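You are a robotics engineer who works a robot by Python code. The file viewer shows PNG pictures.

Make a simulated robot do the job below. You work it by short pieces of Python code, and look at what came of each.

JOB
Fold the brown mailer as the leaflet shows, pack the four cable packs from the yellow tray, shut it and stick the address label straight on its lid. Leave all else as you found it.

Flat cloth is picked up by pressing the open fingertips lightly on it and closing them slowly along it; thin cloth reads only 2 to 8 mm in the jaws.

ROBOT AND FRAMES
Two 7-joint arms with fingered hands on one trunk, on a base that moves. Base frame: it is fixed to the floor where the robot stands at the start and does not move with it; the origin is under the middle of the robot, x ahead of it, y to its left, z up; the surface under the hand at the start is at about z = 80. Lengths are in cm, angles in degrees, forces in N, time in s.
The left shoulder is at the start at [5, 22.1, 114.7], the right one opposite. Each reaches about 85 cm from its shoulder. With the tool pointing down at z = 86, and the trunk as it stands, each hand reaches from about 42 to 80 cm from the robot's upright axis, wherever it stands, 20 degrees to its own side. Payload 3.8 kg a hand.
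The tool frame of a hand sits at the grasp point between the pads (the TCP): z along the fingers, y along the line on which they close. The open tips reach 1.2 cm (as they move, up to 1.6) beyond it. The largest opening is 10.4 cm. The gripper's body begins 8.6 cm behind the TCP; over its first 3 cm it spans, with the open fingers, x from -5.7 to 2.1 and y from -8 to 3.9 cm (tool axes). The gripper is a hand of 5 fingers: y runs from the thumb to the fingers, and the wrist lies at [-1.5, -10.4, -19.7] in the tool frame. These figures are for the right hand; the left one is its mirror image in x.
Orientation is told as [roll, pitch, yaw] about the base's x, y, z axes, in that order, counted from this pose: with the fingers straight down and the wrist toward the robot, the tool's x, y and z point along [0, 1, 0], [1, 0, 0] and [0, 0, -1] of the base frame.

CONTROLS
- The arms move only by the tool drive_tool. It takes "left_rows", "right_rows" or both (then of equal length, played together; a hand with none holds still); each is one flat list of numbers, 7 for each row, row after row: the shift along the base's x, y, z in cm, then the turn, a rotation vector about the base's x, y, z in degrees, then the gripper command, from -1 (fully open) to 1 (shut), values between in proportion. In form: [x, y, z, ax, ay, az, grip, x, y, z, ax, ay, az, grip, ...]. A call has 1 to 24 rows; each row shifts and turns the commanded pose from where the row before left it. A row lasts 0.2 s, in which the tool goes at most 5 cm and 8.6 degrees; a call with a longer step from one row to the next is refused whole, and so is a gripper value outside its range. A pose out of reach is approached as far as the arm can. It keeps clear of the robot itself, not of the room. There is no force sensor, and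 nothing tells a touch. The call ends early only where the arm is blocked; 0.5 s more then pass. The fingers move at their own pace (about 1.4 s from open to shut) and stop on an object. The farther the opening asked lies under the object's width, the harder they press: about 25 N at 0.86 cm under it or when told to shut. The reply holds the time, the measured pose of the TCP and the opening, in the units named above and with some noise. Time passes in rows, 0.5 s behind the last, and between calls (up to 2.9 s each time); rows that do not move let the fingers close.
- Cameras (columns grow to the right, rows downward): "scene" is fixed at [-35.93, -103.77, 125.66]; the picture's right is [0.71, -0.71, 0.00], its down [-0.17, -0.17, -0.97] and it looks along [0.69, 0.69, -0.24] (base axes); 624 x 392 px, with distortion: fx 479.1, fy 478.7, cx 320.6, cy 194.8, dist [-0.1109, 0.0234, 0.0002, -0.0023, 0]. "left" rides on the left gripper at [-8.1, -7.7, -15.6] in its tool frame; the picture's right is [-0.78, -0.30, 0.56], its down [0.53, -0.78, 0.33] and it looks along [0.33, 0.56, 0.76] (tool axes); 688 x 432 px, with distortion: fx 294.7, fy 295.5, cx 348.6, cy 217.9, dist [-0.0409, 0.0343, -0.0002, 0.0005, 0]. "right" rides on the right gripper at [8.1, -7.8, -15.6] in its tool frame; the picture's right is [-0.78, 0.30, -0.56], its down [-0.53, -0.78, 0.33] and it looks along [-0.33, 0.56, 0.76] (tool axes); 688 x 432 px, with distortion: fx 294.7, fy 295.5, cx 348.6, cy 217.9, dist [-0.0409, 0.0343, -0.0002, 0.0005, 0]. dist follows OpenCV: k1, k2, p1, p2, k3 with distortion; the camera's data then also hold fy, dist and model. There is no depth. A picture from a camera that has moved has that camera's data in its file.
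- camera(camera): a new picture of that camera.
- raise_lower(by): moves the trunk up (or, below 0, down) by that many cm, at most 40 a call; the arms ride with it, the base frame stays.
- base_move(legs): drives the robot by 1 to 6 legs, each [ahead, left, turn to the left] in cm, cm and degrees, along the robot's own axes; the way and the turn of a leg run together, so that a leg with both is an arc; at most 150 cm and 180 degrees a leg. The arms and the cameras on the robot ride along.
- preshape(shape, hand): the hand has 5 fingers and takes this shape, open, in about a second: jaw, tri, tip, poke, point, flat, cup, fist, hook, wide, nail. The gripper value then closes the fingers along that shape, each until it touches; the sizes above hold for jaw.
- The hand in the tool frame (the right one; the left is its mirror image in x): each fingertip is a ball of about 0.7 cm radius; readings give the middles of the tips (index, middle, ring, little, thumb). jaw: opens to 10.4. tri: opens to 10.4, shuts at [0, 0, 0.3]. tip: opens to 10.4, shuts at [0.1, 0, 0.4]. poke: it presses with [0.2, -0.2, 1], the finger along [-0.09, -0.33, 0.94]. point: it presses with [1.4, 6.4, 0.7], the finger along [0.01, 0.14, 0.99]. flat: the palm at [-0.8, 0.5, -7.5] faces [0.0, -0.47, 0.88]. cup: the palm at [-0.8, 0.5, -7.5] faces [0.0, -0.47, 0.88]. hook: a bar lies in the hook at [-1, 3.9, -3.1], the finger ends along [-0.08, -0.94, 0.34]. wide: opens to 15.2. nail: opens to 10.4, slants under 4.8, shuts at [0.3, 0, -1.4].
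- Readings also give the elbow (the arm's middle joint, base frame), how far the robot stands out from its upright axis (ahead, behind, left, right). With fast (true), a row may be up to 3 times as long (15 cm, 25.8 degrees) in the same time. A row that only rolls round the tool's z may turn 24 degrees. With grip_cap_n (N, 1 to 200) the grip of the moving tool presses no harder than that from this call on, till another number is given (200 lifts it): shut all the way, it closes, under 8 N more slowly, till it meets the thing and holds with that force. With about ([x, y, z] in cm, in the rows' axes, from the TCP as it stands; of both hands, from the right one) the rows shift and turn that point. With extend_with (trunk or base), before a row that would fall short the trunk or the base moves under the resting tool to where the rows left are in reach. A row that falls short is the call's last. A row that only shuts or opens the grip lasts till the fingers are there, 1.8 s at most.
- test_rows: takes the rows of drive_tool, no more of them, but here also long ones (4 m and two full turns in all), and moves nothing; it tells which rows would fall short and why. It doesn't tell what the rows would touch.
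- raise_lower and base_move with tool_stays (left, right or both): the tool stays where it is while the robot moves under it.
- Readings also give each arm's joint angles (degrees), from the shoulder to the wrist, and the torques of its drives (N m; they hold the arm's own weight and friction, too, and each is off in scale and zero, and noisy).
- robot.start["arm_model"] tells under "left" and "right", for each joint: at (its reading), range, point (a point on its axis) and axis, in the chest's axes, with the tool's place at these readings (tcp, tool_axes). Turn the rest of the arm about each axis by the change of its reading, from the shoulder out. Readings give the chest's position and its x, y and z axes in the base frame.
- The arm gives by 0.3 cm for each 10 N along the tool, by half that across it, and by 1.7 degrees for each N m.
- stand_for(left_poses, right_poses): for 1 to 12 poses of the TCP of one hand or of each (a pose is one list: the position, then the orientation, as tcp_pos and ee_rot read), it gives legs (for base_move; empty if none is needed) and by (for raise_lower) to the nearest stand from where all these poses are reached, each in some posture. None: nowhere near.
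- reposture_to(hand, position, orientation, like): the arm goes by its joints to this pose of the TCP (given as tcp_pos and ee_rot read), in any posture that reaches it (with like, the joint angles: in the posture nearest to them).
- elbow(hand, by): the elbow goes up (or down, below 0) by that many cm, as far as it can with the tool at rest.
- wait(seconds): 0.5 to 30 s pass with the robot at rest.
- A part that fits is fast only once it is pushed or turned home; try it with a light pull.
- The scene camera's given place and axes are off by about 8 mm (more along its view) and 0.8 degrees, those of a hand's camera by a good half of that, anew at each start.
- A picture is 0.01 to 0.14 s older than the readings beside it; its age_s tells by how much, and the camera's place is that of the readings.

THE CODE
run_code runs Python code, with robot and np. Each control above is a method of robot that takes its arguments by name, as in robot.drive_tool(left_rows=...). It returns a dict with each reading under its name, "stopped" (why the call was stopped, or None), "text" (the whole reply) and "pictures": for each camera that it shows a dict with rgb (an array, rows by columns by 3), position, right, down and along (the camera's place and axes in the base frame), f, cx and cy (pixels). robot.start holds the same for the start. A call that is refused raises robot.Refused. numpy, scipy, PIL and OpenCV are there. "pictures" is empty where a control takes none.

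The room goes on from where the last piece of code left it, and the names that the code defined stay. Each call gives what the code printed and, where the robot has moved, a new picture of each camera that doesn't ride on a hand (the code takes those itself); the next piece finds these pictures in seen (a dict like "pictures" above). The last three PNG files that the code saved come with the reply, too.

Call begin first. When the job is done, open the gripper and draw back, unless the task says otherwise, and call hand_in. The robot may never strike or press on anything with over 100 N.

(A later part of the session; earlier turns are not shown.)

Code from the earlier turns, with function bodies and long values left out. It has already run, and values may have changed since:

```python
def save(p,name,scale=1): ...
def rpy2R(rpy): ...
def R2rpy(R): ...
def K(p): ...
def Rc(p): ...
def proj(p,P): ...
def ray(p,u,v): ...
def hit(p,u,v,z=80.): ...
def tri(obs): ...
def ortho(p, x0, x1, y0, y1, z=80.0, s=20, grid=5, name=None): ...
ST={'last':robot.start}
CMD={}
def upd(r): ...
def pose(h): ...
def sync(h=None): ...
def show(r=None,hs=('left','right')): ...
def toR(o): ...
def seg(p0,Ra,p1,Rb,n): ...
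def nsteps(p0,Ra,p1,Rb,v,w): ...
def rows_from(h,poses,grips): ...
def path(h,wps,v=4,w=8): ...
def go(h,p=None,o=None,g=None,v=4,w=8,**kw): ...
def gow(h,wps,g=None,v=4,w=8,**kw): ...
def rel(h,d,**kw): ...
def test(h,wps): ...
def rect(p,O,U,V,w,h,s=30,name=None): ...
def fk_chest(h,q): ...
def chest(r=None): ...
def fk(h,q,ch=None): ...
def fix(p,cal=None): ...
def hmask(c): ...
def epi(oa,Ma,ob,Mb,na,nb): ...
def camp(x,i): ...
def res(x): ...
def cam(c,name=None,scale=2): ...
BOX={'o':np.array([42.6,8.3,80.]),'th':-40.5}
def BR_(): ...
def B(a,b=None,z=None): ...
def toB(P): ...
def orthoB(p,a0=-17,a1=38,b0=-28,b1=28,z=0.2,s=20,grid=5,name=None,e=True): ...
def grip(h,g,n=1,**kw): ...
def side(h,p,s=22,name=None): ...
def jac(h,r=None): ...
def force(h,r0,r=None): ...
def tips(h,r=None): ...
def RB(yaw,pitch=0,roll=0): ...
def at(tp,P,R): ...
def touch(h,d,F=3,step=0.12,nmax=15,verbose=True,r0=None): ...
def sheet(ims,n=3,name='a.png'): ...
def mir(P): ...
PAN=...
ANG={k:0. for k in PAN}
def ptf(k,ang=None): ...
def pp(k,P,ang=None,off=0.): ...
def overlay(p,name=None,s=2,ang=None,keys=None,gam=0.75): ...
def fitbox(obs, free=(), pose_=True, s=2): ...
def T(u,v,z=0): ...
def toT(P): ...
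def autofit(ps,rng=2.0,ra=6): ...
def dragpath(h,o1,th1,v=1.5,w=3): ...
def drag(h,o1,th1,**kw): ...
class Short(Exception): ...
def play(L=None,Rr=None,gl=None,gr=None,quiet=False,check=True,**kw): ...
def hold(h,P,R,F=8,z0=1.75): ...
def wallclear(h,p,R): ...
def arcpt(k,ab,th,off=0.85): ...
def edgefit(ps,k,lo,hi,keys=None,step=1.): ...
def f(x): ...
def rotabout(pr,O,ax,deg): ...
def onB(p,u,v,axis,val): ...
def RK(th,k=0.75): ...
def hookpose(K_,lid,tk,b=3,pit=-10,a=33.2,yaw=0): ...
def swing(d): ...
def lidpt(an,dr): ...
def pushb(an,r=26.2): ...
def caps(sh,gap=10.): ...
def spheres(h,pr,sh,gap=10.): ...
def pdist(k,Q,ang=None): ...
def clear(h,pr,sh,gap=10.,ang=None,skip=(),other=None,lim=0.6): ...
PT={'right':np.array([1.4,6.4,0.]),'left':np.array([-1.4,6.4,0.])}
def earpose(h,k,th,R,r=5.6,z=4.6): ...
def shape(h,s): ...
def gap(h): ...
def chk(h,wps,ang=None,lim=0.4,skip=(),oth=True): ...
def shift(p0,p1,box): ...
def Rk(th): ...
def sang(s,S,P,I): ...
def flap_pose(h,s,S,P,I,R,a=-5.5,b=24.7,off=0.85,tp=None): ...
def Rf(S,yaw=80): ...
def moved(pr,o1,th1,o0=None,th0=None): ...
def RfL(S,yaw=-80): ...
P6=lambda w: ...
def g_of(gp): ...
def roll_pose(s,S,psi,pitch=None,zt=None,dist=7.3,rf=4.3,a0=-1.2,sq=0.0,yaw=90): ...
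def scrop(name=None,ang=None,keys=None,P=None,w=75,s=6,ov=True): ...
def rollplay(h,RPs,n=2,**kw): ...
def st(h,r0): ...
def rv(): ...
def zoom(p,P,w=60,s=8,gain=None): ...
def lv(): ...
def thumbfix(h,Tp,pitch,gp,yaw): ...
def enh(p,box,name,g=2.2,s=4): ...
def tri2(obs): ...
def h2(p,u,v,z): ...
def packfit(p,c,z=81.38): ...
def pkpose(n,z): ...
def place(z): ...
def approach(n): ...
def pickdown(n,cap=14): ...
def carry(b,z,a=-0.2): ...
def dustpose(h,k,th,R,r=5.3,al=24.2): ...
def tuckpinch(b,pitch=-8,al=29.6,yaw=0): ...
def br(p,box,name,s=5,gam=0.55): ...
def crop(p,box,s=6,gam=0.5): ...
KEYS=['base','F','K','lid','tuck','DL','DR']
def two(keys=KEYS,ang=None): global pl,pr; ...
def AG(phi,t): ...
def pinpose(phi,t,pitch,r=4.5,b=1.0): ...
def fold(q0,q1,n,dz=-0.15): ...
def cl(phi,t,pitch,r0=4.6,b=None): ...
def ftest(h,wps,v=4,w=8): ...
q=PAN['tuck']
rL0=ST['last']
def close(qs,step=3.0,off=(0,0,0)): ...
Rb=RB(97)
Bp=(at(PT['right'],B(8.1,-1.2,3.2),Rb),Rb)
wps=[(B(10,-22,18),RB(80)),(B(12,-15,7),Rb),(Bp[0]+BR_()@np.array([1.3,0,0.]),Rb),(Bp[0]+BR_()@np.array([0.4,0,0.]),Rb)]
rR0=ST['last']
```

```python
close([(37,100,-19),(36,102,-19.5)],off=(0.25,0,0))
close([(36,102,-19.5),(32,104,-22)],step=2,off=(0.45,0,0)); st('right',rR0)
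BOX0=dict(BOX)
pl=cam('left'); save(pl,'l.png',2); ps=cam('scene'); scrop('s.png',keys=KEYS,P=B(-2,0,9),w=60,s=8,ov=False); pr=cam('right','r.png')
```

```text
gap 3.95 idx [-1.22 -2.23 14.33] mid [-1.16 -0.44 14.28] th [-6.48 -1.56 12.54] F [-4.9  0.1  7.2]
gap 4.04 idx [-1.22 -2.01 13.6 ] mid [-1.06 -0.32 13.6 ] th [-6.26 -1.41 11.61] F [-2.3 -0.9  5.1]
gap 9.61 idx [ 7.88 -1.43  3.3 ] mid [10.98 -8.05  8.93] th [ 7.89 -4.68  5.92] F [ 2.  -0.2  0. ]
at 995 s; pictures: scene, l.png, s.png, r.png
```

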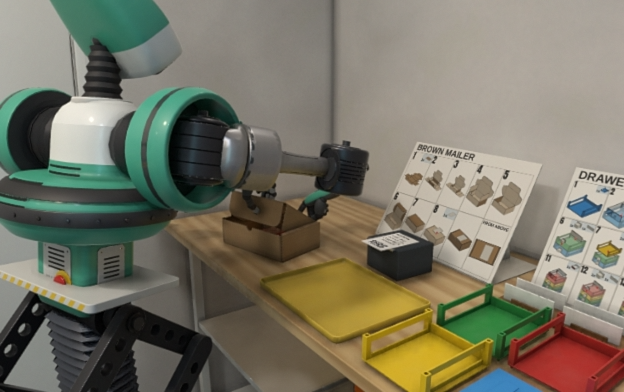

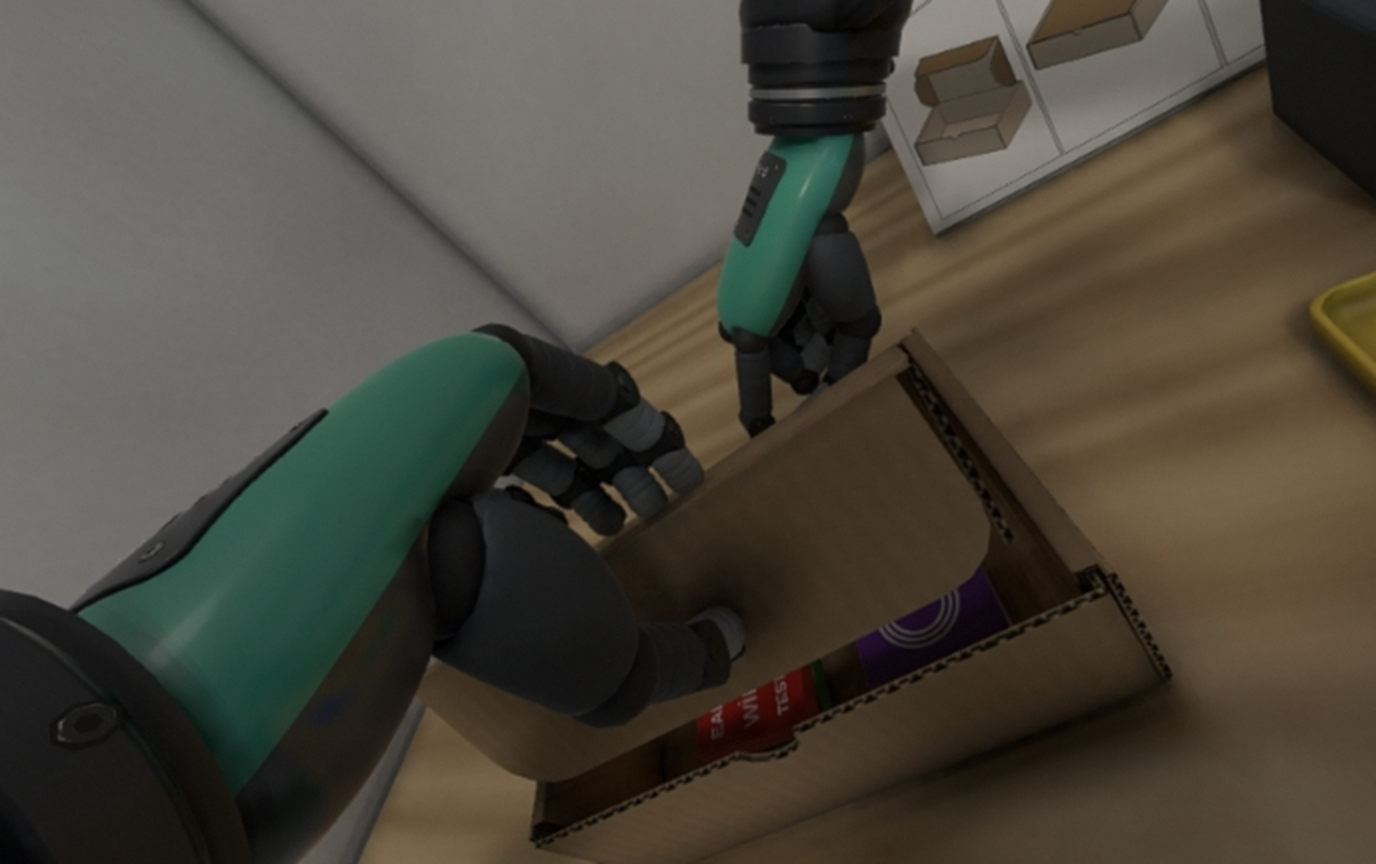

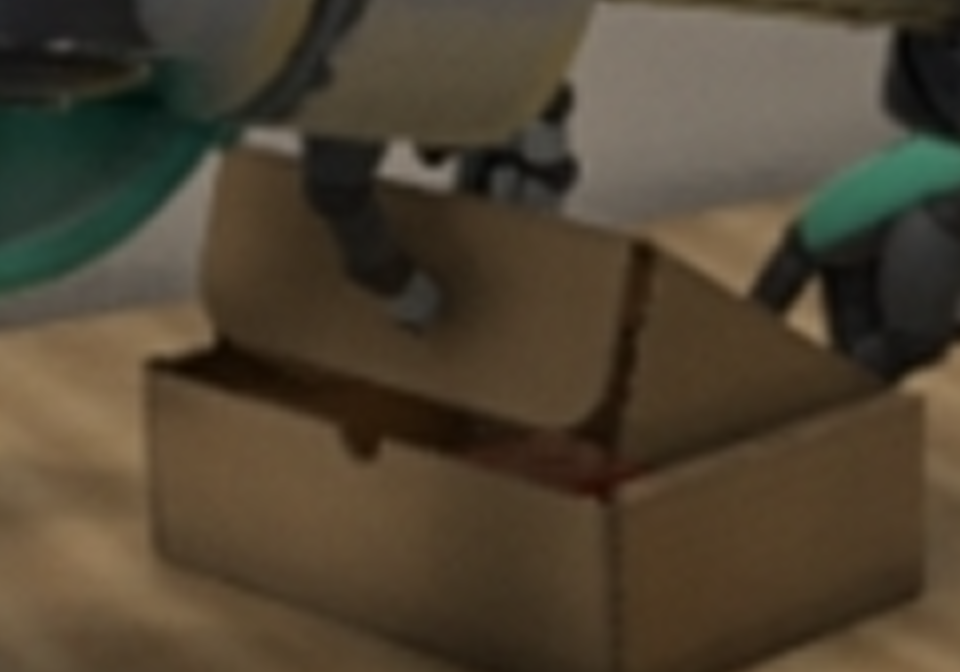

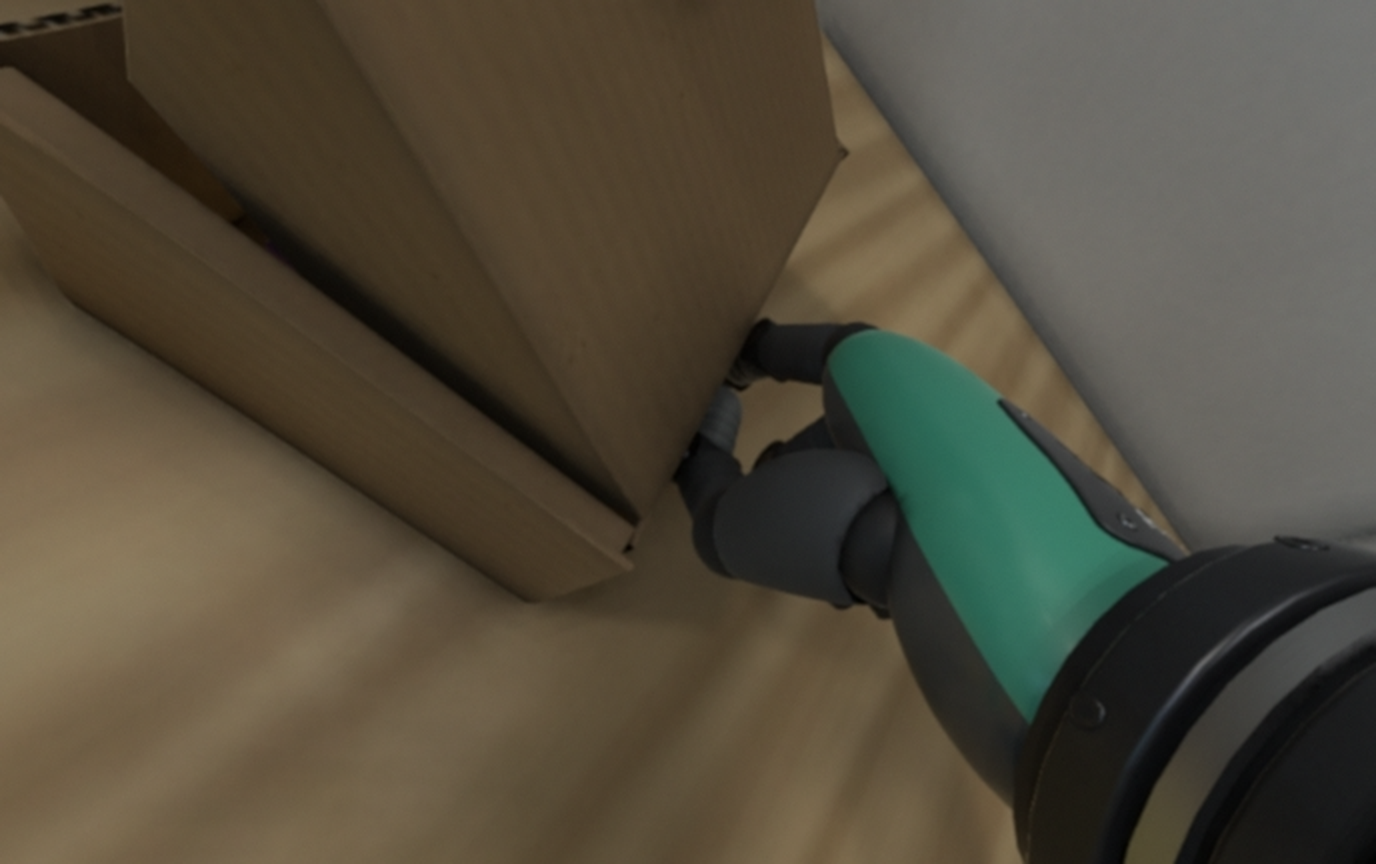

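```python
close([(32,104,-22),(26,103,-26),(21,101,-29)],step=2,off=(0.4,0,0)); st('right',rR0)
pl=cam('left','l.png'); scrop('s.png',keys=KEYS,P=B(-2,0,9),w=60,s=8,ov=False); pr=cam('right','r.png')
```

```text
gap 4.04 idx [-2.18 -2.01 11.69] mid [-2.12 -0.35 11.66] th [-7.2 -1.4  9. ] F [ 2.8 -2.1  2.8]
gap 9.61 idx [ 7.91 -1.4   3.22] mid [11.01 -8.1   8.91] th [ 7.97 -4.67  5.99] F [ 1.4 -0.8 -0. ]
at 997 s; pictures: scene, l.png, s.png, r.png
```

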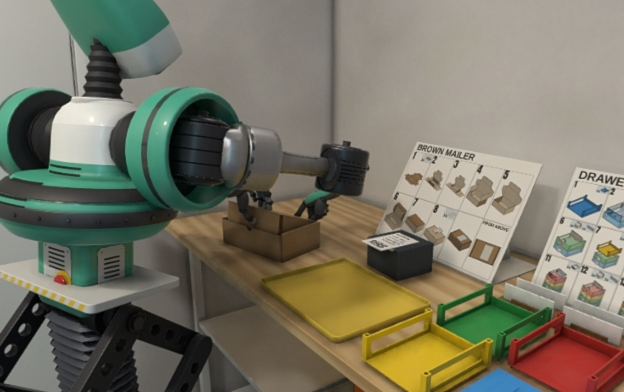

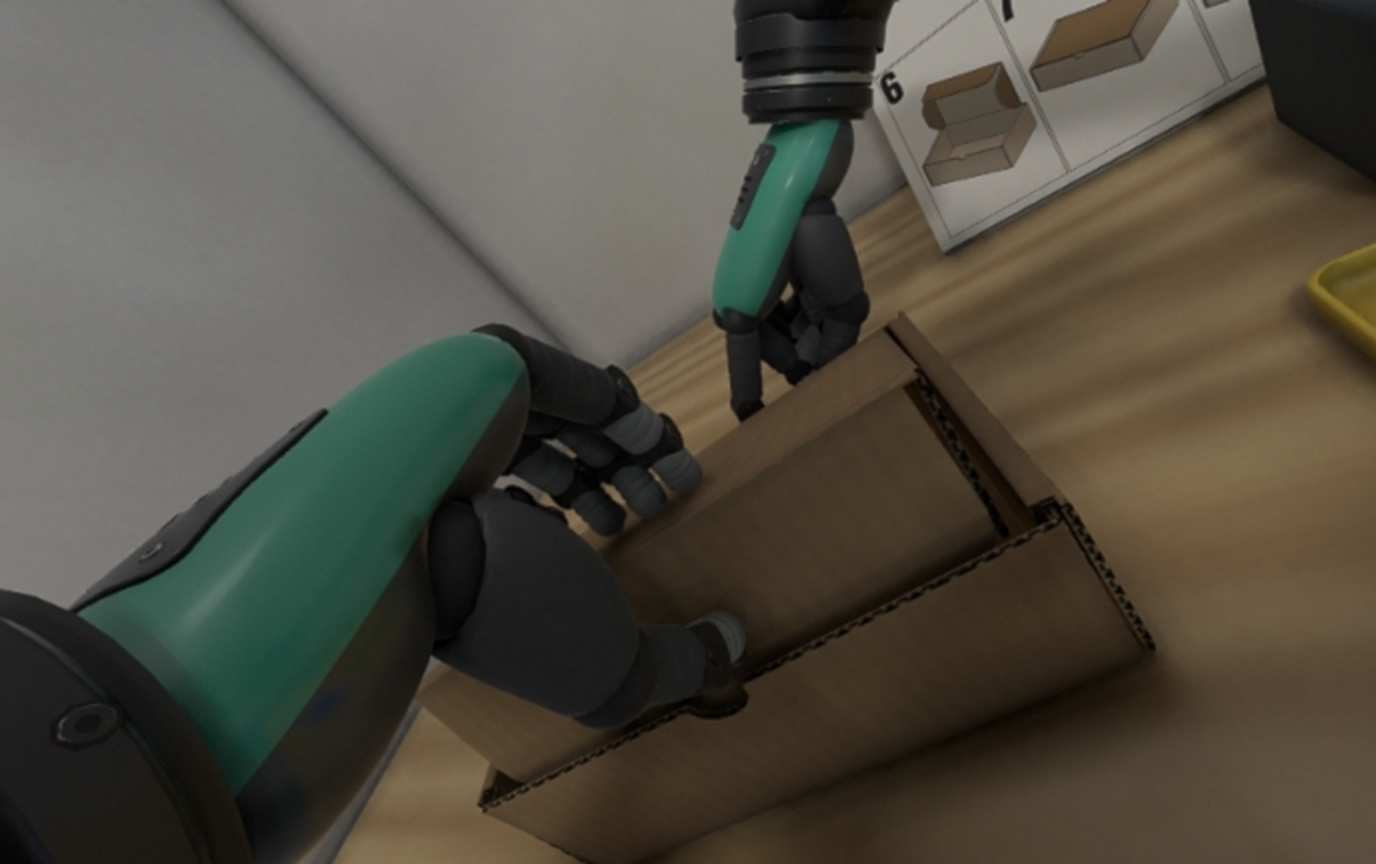

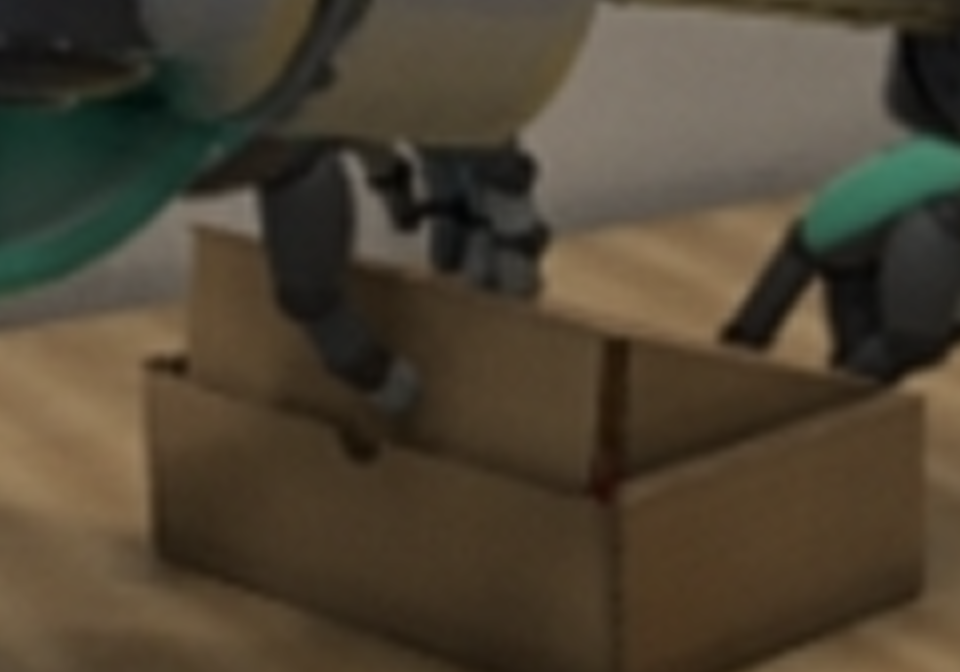

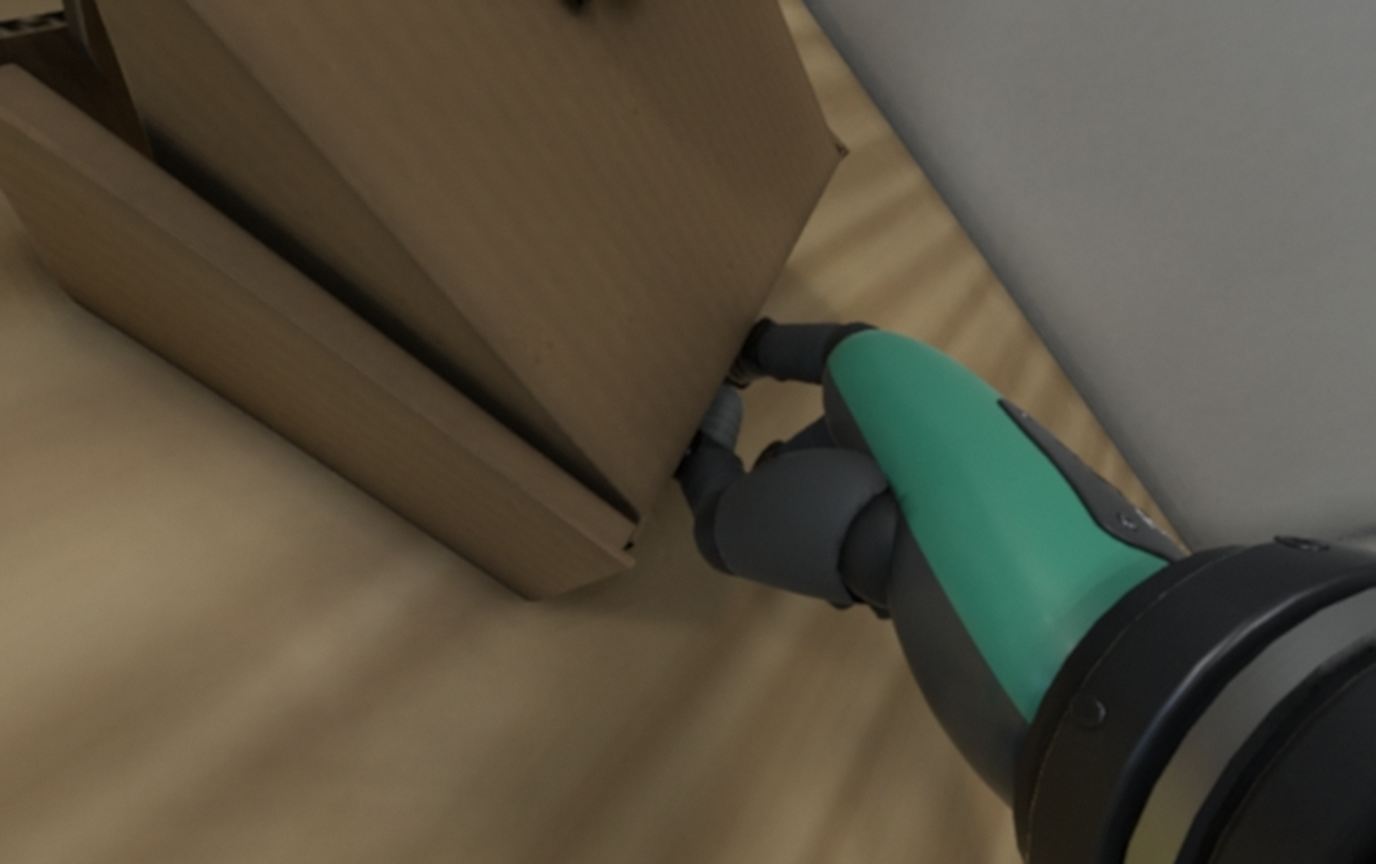

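```python
def IDX(gp): return np.array([-0.62,gp/2+0.72,0.4])
p,Rl=CMD['left']; I0=p+Rl@IDX(4.0); print(toB(I0))
ps=[];gs=[]
for f in np.linspace(0,1,9)[1:]:
    gp=4+2.5*f; Rl=RB(0,-29+19*f); ps.append((at(IDX(gp),I0+np.array([0,0,-0.2*f]),Rl),Rl)); gs.append(g_of(gp))
play(L=ps,gl=gs,quiet=True); rL0=ST['last']; st('left',rL0)
i0=toB(I0)+[0,0,-0.2]
for a_,z_ in [(-2.6,10.4),(-2.9,9.3),(-3.0,8.6)]:
    go('left',at(IDX(6.5),B(a_,i0[1],z_),Rl),Rl,v=0.4,quiet=True); st('left',rL0)
pl=cam('left','l.png'); scrop('s.png',keys=KEYS,P=B(-2,0,9),w=60,s=8,ov=False); pr=cam('right','r.png')
```

```text
[-2.13799499 -2.14       11.41916621]
gap 6.91 idx [-2.14 -1.98 11.36] mid [-2.01 -0.2  11.38] th [-10.17  -1.45   9.96] F [0. 0. 0.]
gap 6.77 idx [-2.61 -1.99 10.52] mid [-2.44 -0.29 10.55] th [-10.56  -1.51   9.1 ] F [ 0.7 -0.1  1. ]
gap 6.7 idx [-2.87 -2.03  9.28] mid [-3.1  -0.39  9.31] th [-10.83  -1.54   7.86] F [-0.4 -0.2  1.2]
gap 6.69 idx [-3.13 -1.93  8.66] mid [-3.23 -0.24  8.58] th [-11.09  -1.45   7.28] F [-0.8  0.9  0.1]
at 1002 s; pictures: scene, l.png, s.png, r.png
```

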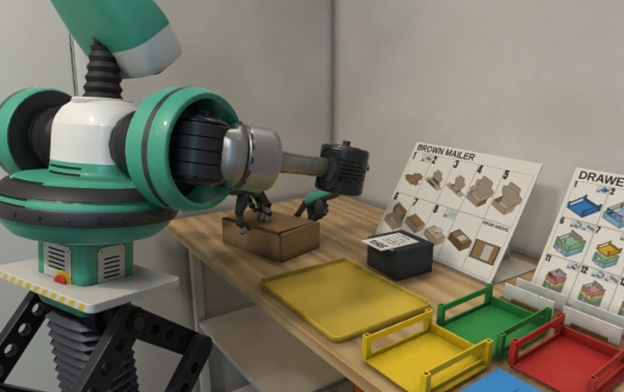

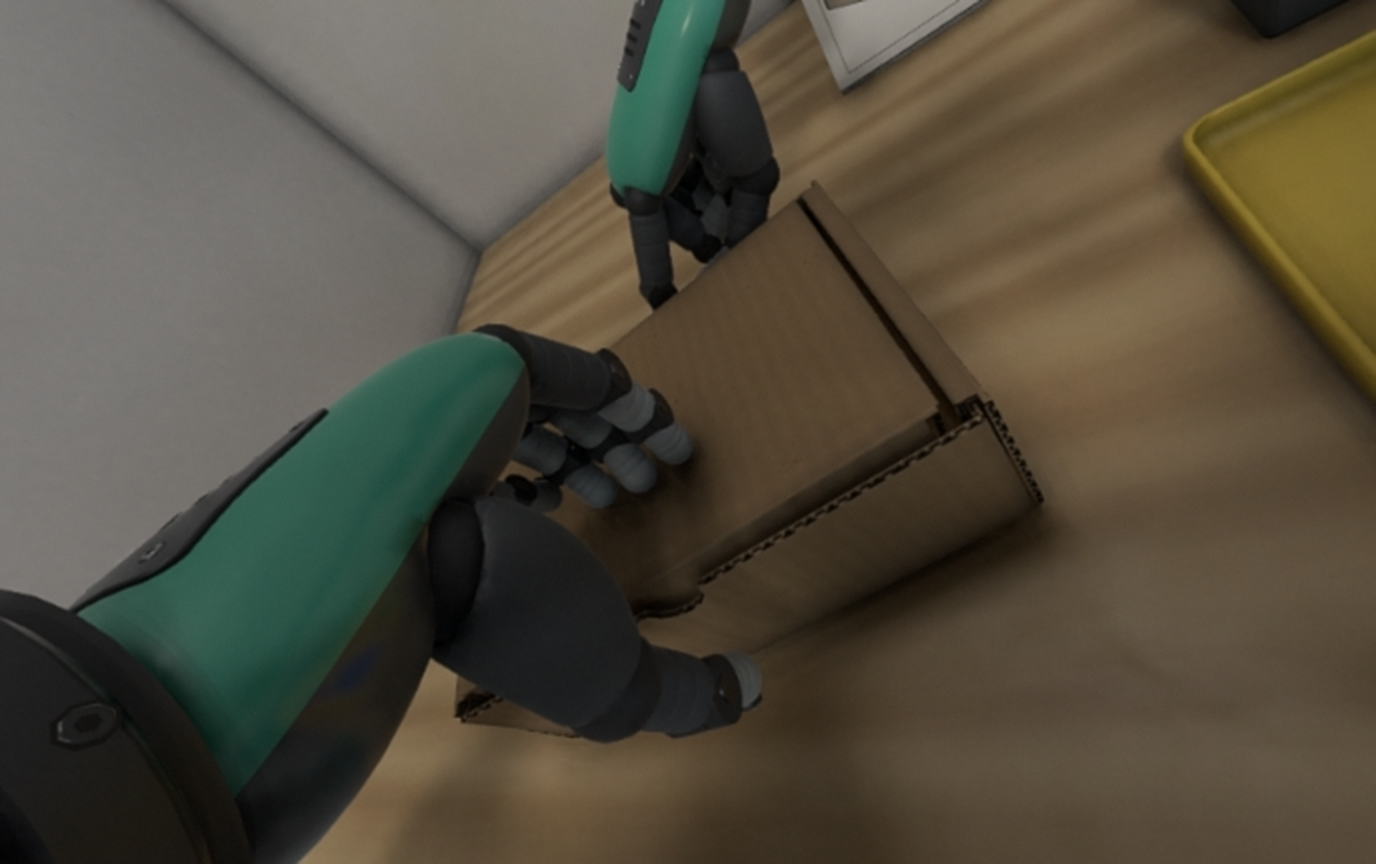

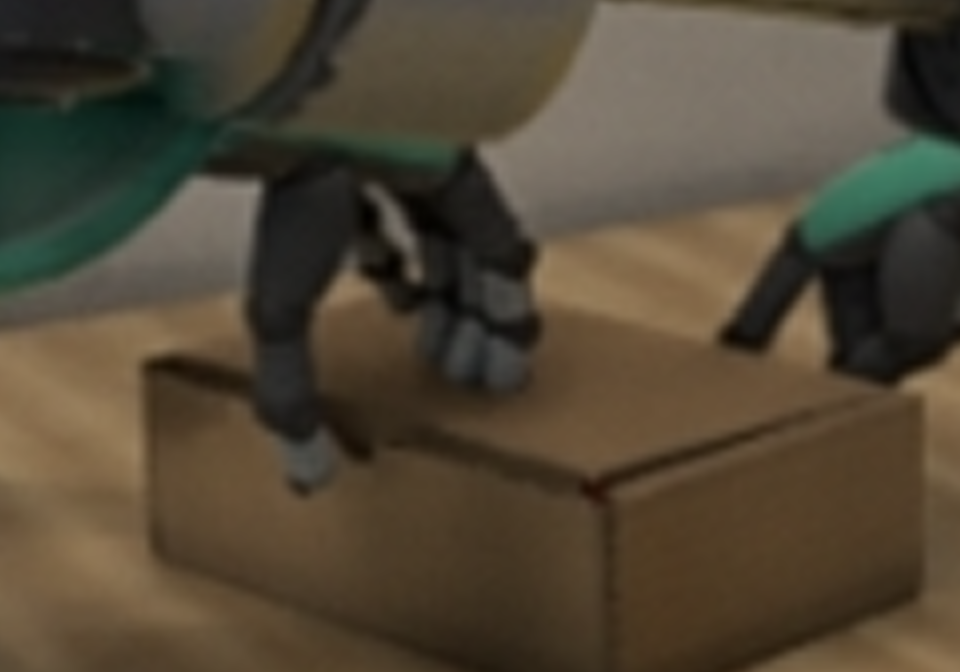

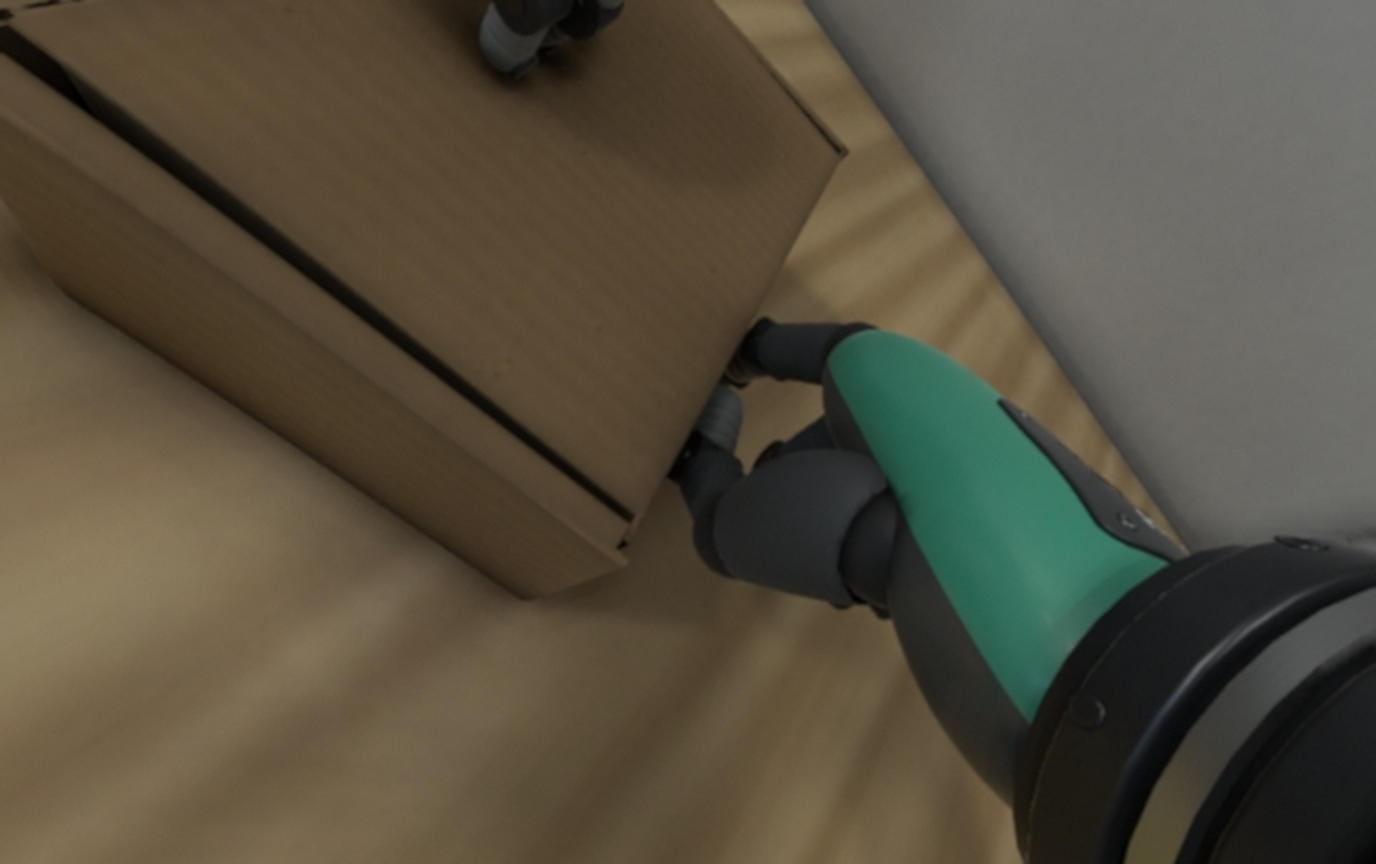

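```python
for i in range(8):
    rel('left',[0,0,-0.17],quiet=True); st('left',rL0)
    if force('left',rL0)[2]>7: break
pl0=cam('left','l0.png')
rel('left',[0,0,3.0],v=0.4,quiet=True)
upd(robot.wait(seconds=3))
pl=cam('left','l.png'); scrop('s.png',keys=KEYS,P=B(-2,0,9),w=60,s=8,ov=False)
```

```text
gap 6.71 idx [-3.01 -2.06  8.64] mid [-3.1  -0.37  8.55] th [-10.96  -1.57   7.24] F [-1.6 -0.   0.7]
gap 6.76 idx [-2.98 -2.04  8.36] mid [-2.94 -0.33  8.34] th [-10.94  -1.55   6.96] F [-1.9  0.5  0.9]
gap 6.77 idx [-2.98 -2.02  8.16] mid [-2.94 -0.31  8.14] th [-10.94  -1.53   6.76] F [-1.5  0.1  0.3]
gap 6.77 idx [-3.11 -2.07  8.1 ] mid [-3.06 -0.36  8.08] th [-11.07  -1.58   6.7 ] F [-2.3  0.5  1.5]
gap 6.76 idx [-2.99 -2.02  7.92] mid [-2.95 -0.31  7.9 ] th [-10.94  -1.53   6.48] F [-1.9 -0.9  2.9]
gap 6.78 idx [-3.07 -2.06  7.75] mid [-3.02 -0.35  7.74] th [-11.01  -1.53   6.28] F [-1.1 -0.9  3.4]
gap 6.79 idx [-3.05 -2.06  7.73] mid [-3.1  -0.35  7.84] th [-10.99  -1.56   6.23] F [ 0.2 -0.5  5.9]
gap 6.73 idx [-2.87 -2.05  7.93] mid [-2.93 -0.36  7.9 ] th [-10.8   -1.56   6.39] F [-0.7 -0.2  9.4]
at 1012 s; pictures: scene, l0.png, l.png, s.png
```

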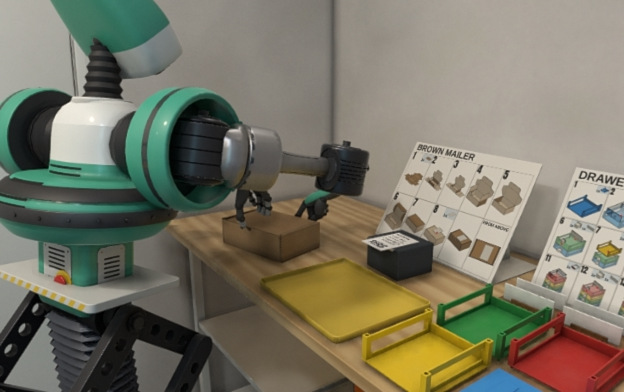

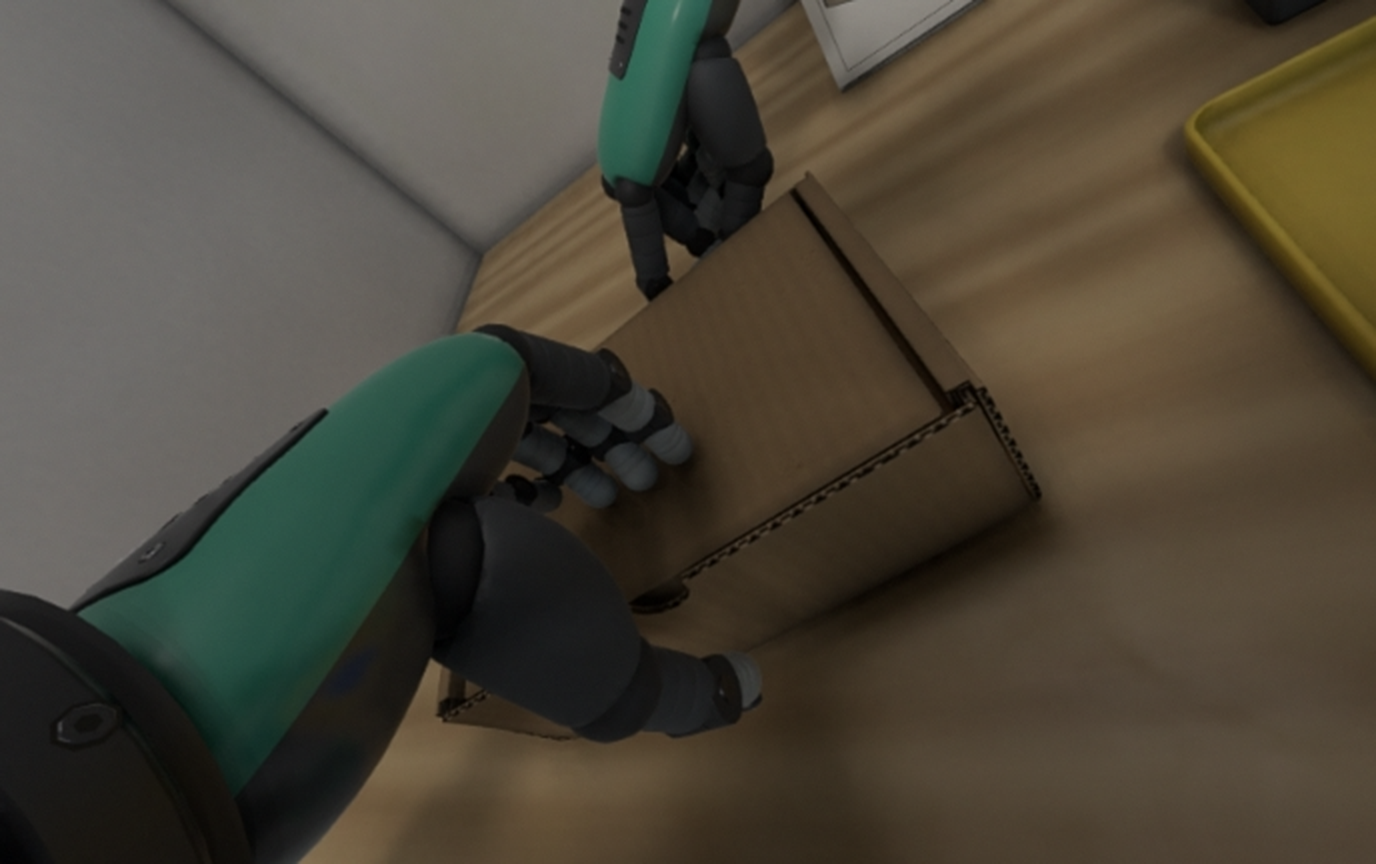

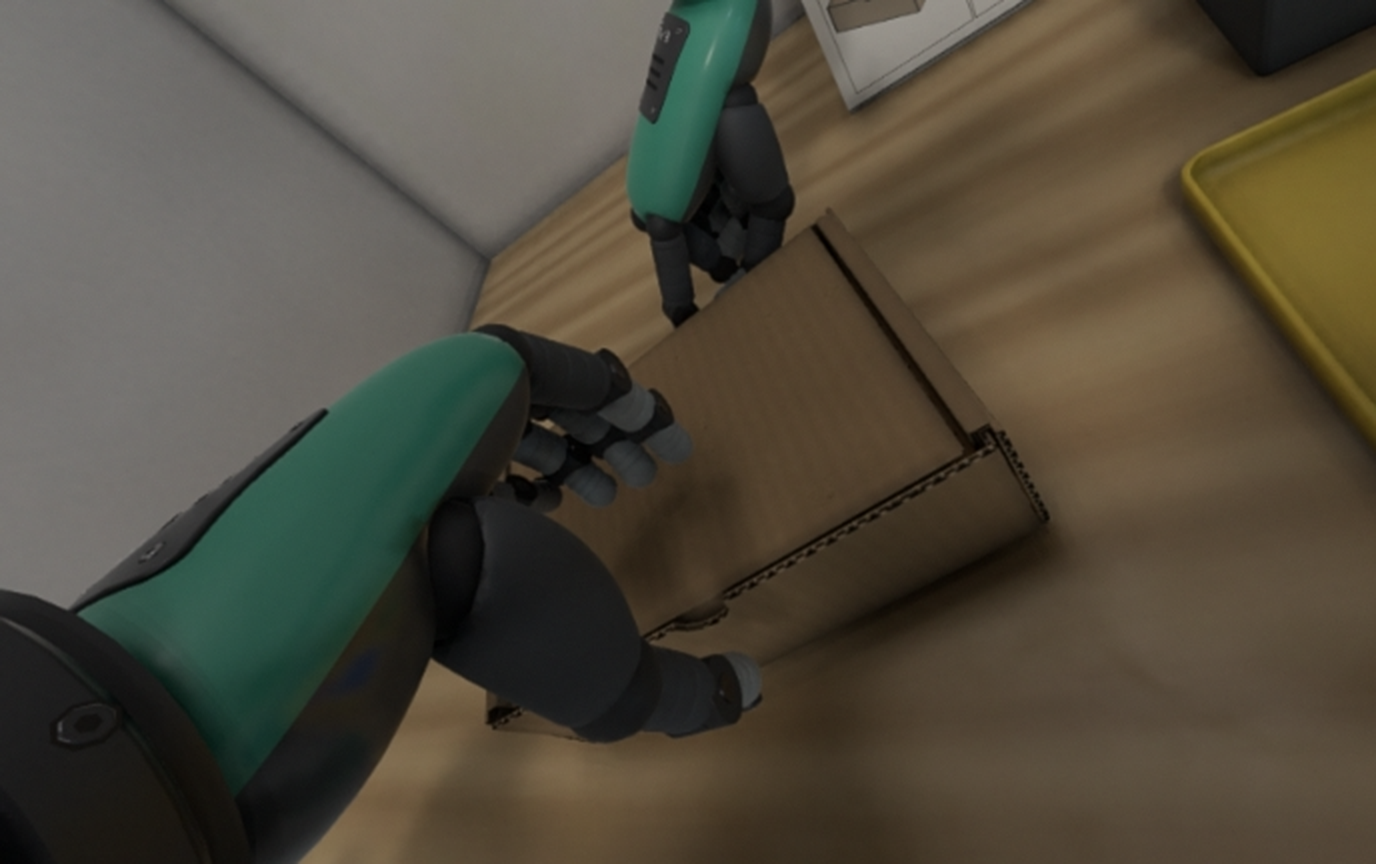

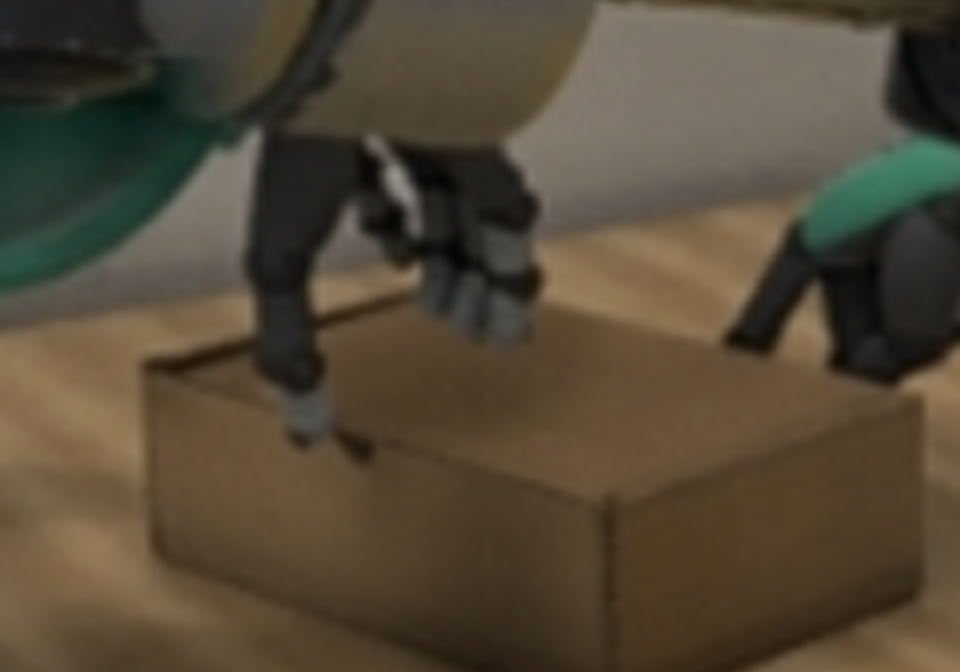

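```python
ANG.update(AG(-1,92))
rel('left',BR_()@np.array([-2,8,10.]),quiet=True)
gow('right',[(CMD['right'][0]+BR_()@np.array([1.2,0,0.]),None),(B(11,-13,13),RB(92)),(B(4,-20,24),RB(60))],v=3,quiet=True)
shape('right','jaw')
show()
two(keys=['base','F','K','lid','SL','SR'])
```

```text
t 1016.3 stopped None
  left [31.28, 0.52, 99.92] [-0.1, -10.0, 5.6] gap 6.81 err [-0.01  0.15 -0.02] q [66.7, 40.4, -53.5, 134.7, 37.2, -96.6, 59.6] elb [3.64, 26.75, 103.29]
  right [46.73, -24.97, 104.03] [0.0, 0.3, 65.6] gap 9.38 err [-0.12 -0.29  0.03] q [104.8, 67.6, -82.0, 102.5, 103.6, -67.1, -13.3] elb [22.15, -58.71, 116.27]
at 1018 s; pictures: scene, l.png, r.png
```

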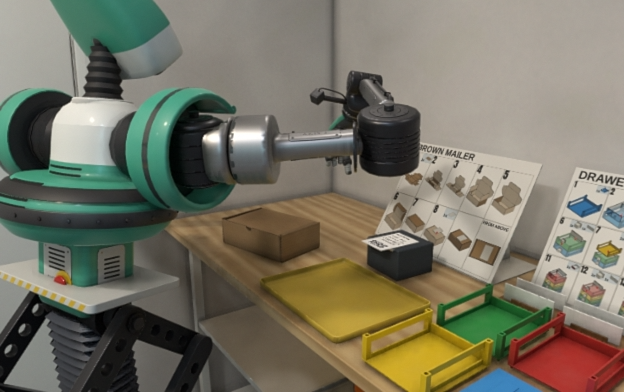

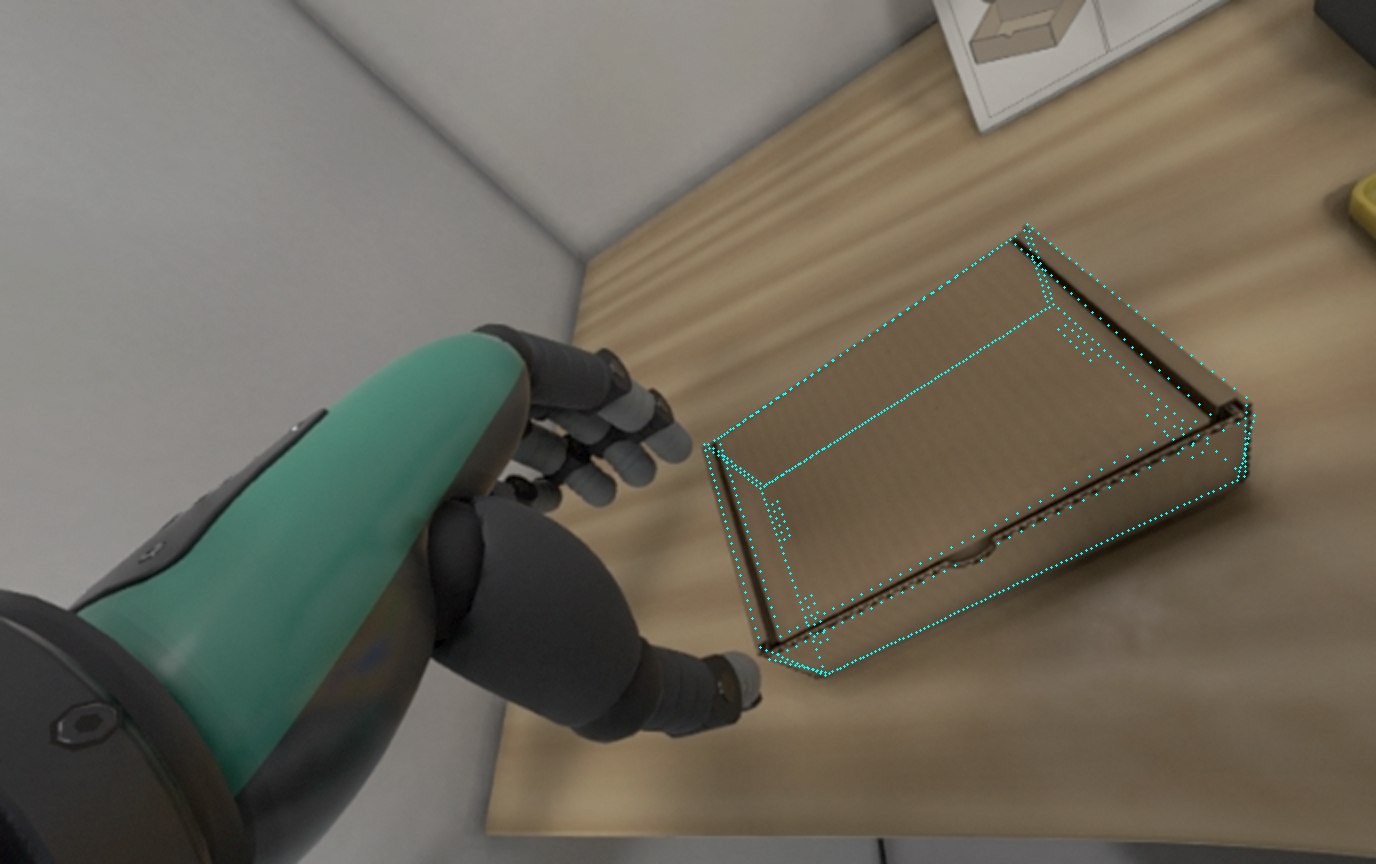

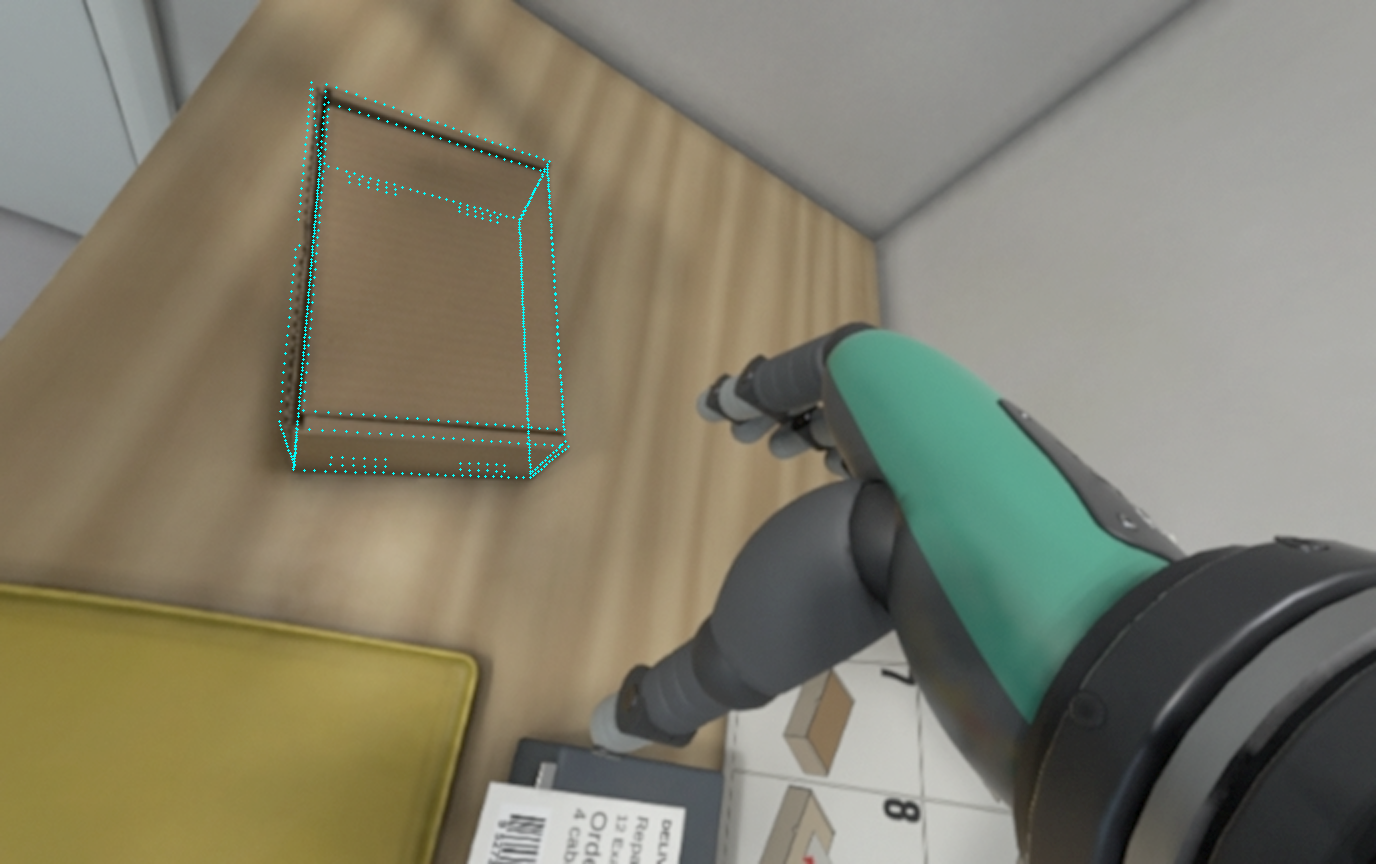

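```python
r=upd(robot.base_move(legs=[[0,0,-17],[-5,0,0]],tool_stays='both')); sync(); show(); print(r['robot x, y, heading'])
Rv=rpy2R([0,-15,-35])
wps=[(np.array([44,-33,104.]),rpy2R([0,-10,10])),(np.array([44,-46,101.]),Rv)]
print(ftest('right',wps))
gow('right',wps)
pr=cam('right','r.png'); pA=pr
```

```text
t 1021.8 stopped None
  left [31.13, 0.72, 99.86] [0.0, -10.3, 6.1] gap 6.81 err [0. 0. 0.] q [60.0, 54.5, -46.4, 142.8, 39.0, -97.0, 64.9] elb [5.03, 28.67, 105.01]
  right [46.89, -24.73, 104.03] [0.2, 0.1, 66.2] gap 9.7 err [0. 0. 0.] q [103.8, 50.5, -82.9, 92.4, 104.8, -66.0, -17.3] elb [20.88, -57.63, 117.03]
[-10.13, -18.46, 7.5]
every row is in reach
t 1025.5 stopped None
  right [43.8, -45.92, 100.97] [0.2, -14.9, -35.0] gap 9.7 err [-0.2   0.08 -0.03] q [106.7, 75.1, -93.1, 127.9, 42.8, -95.8, 91.4] elb [11.67, -65.74, 115.92]
at 1026 s; pictures: scene, r.png
```

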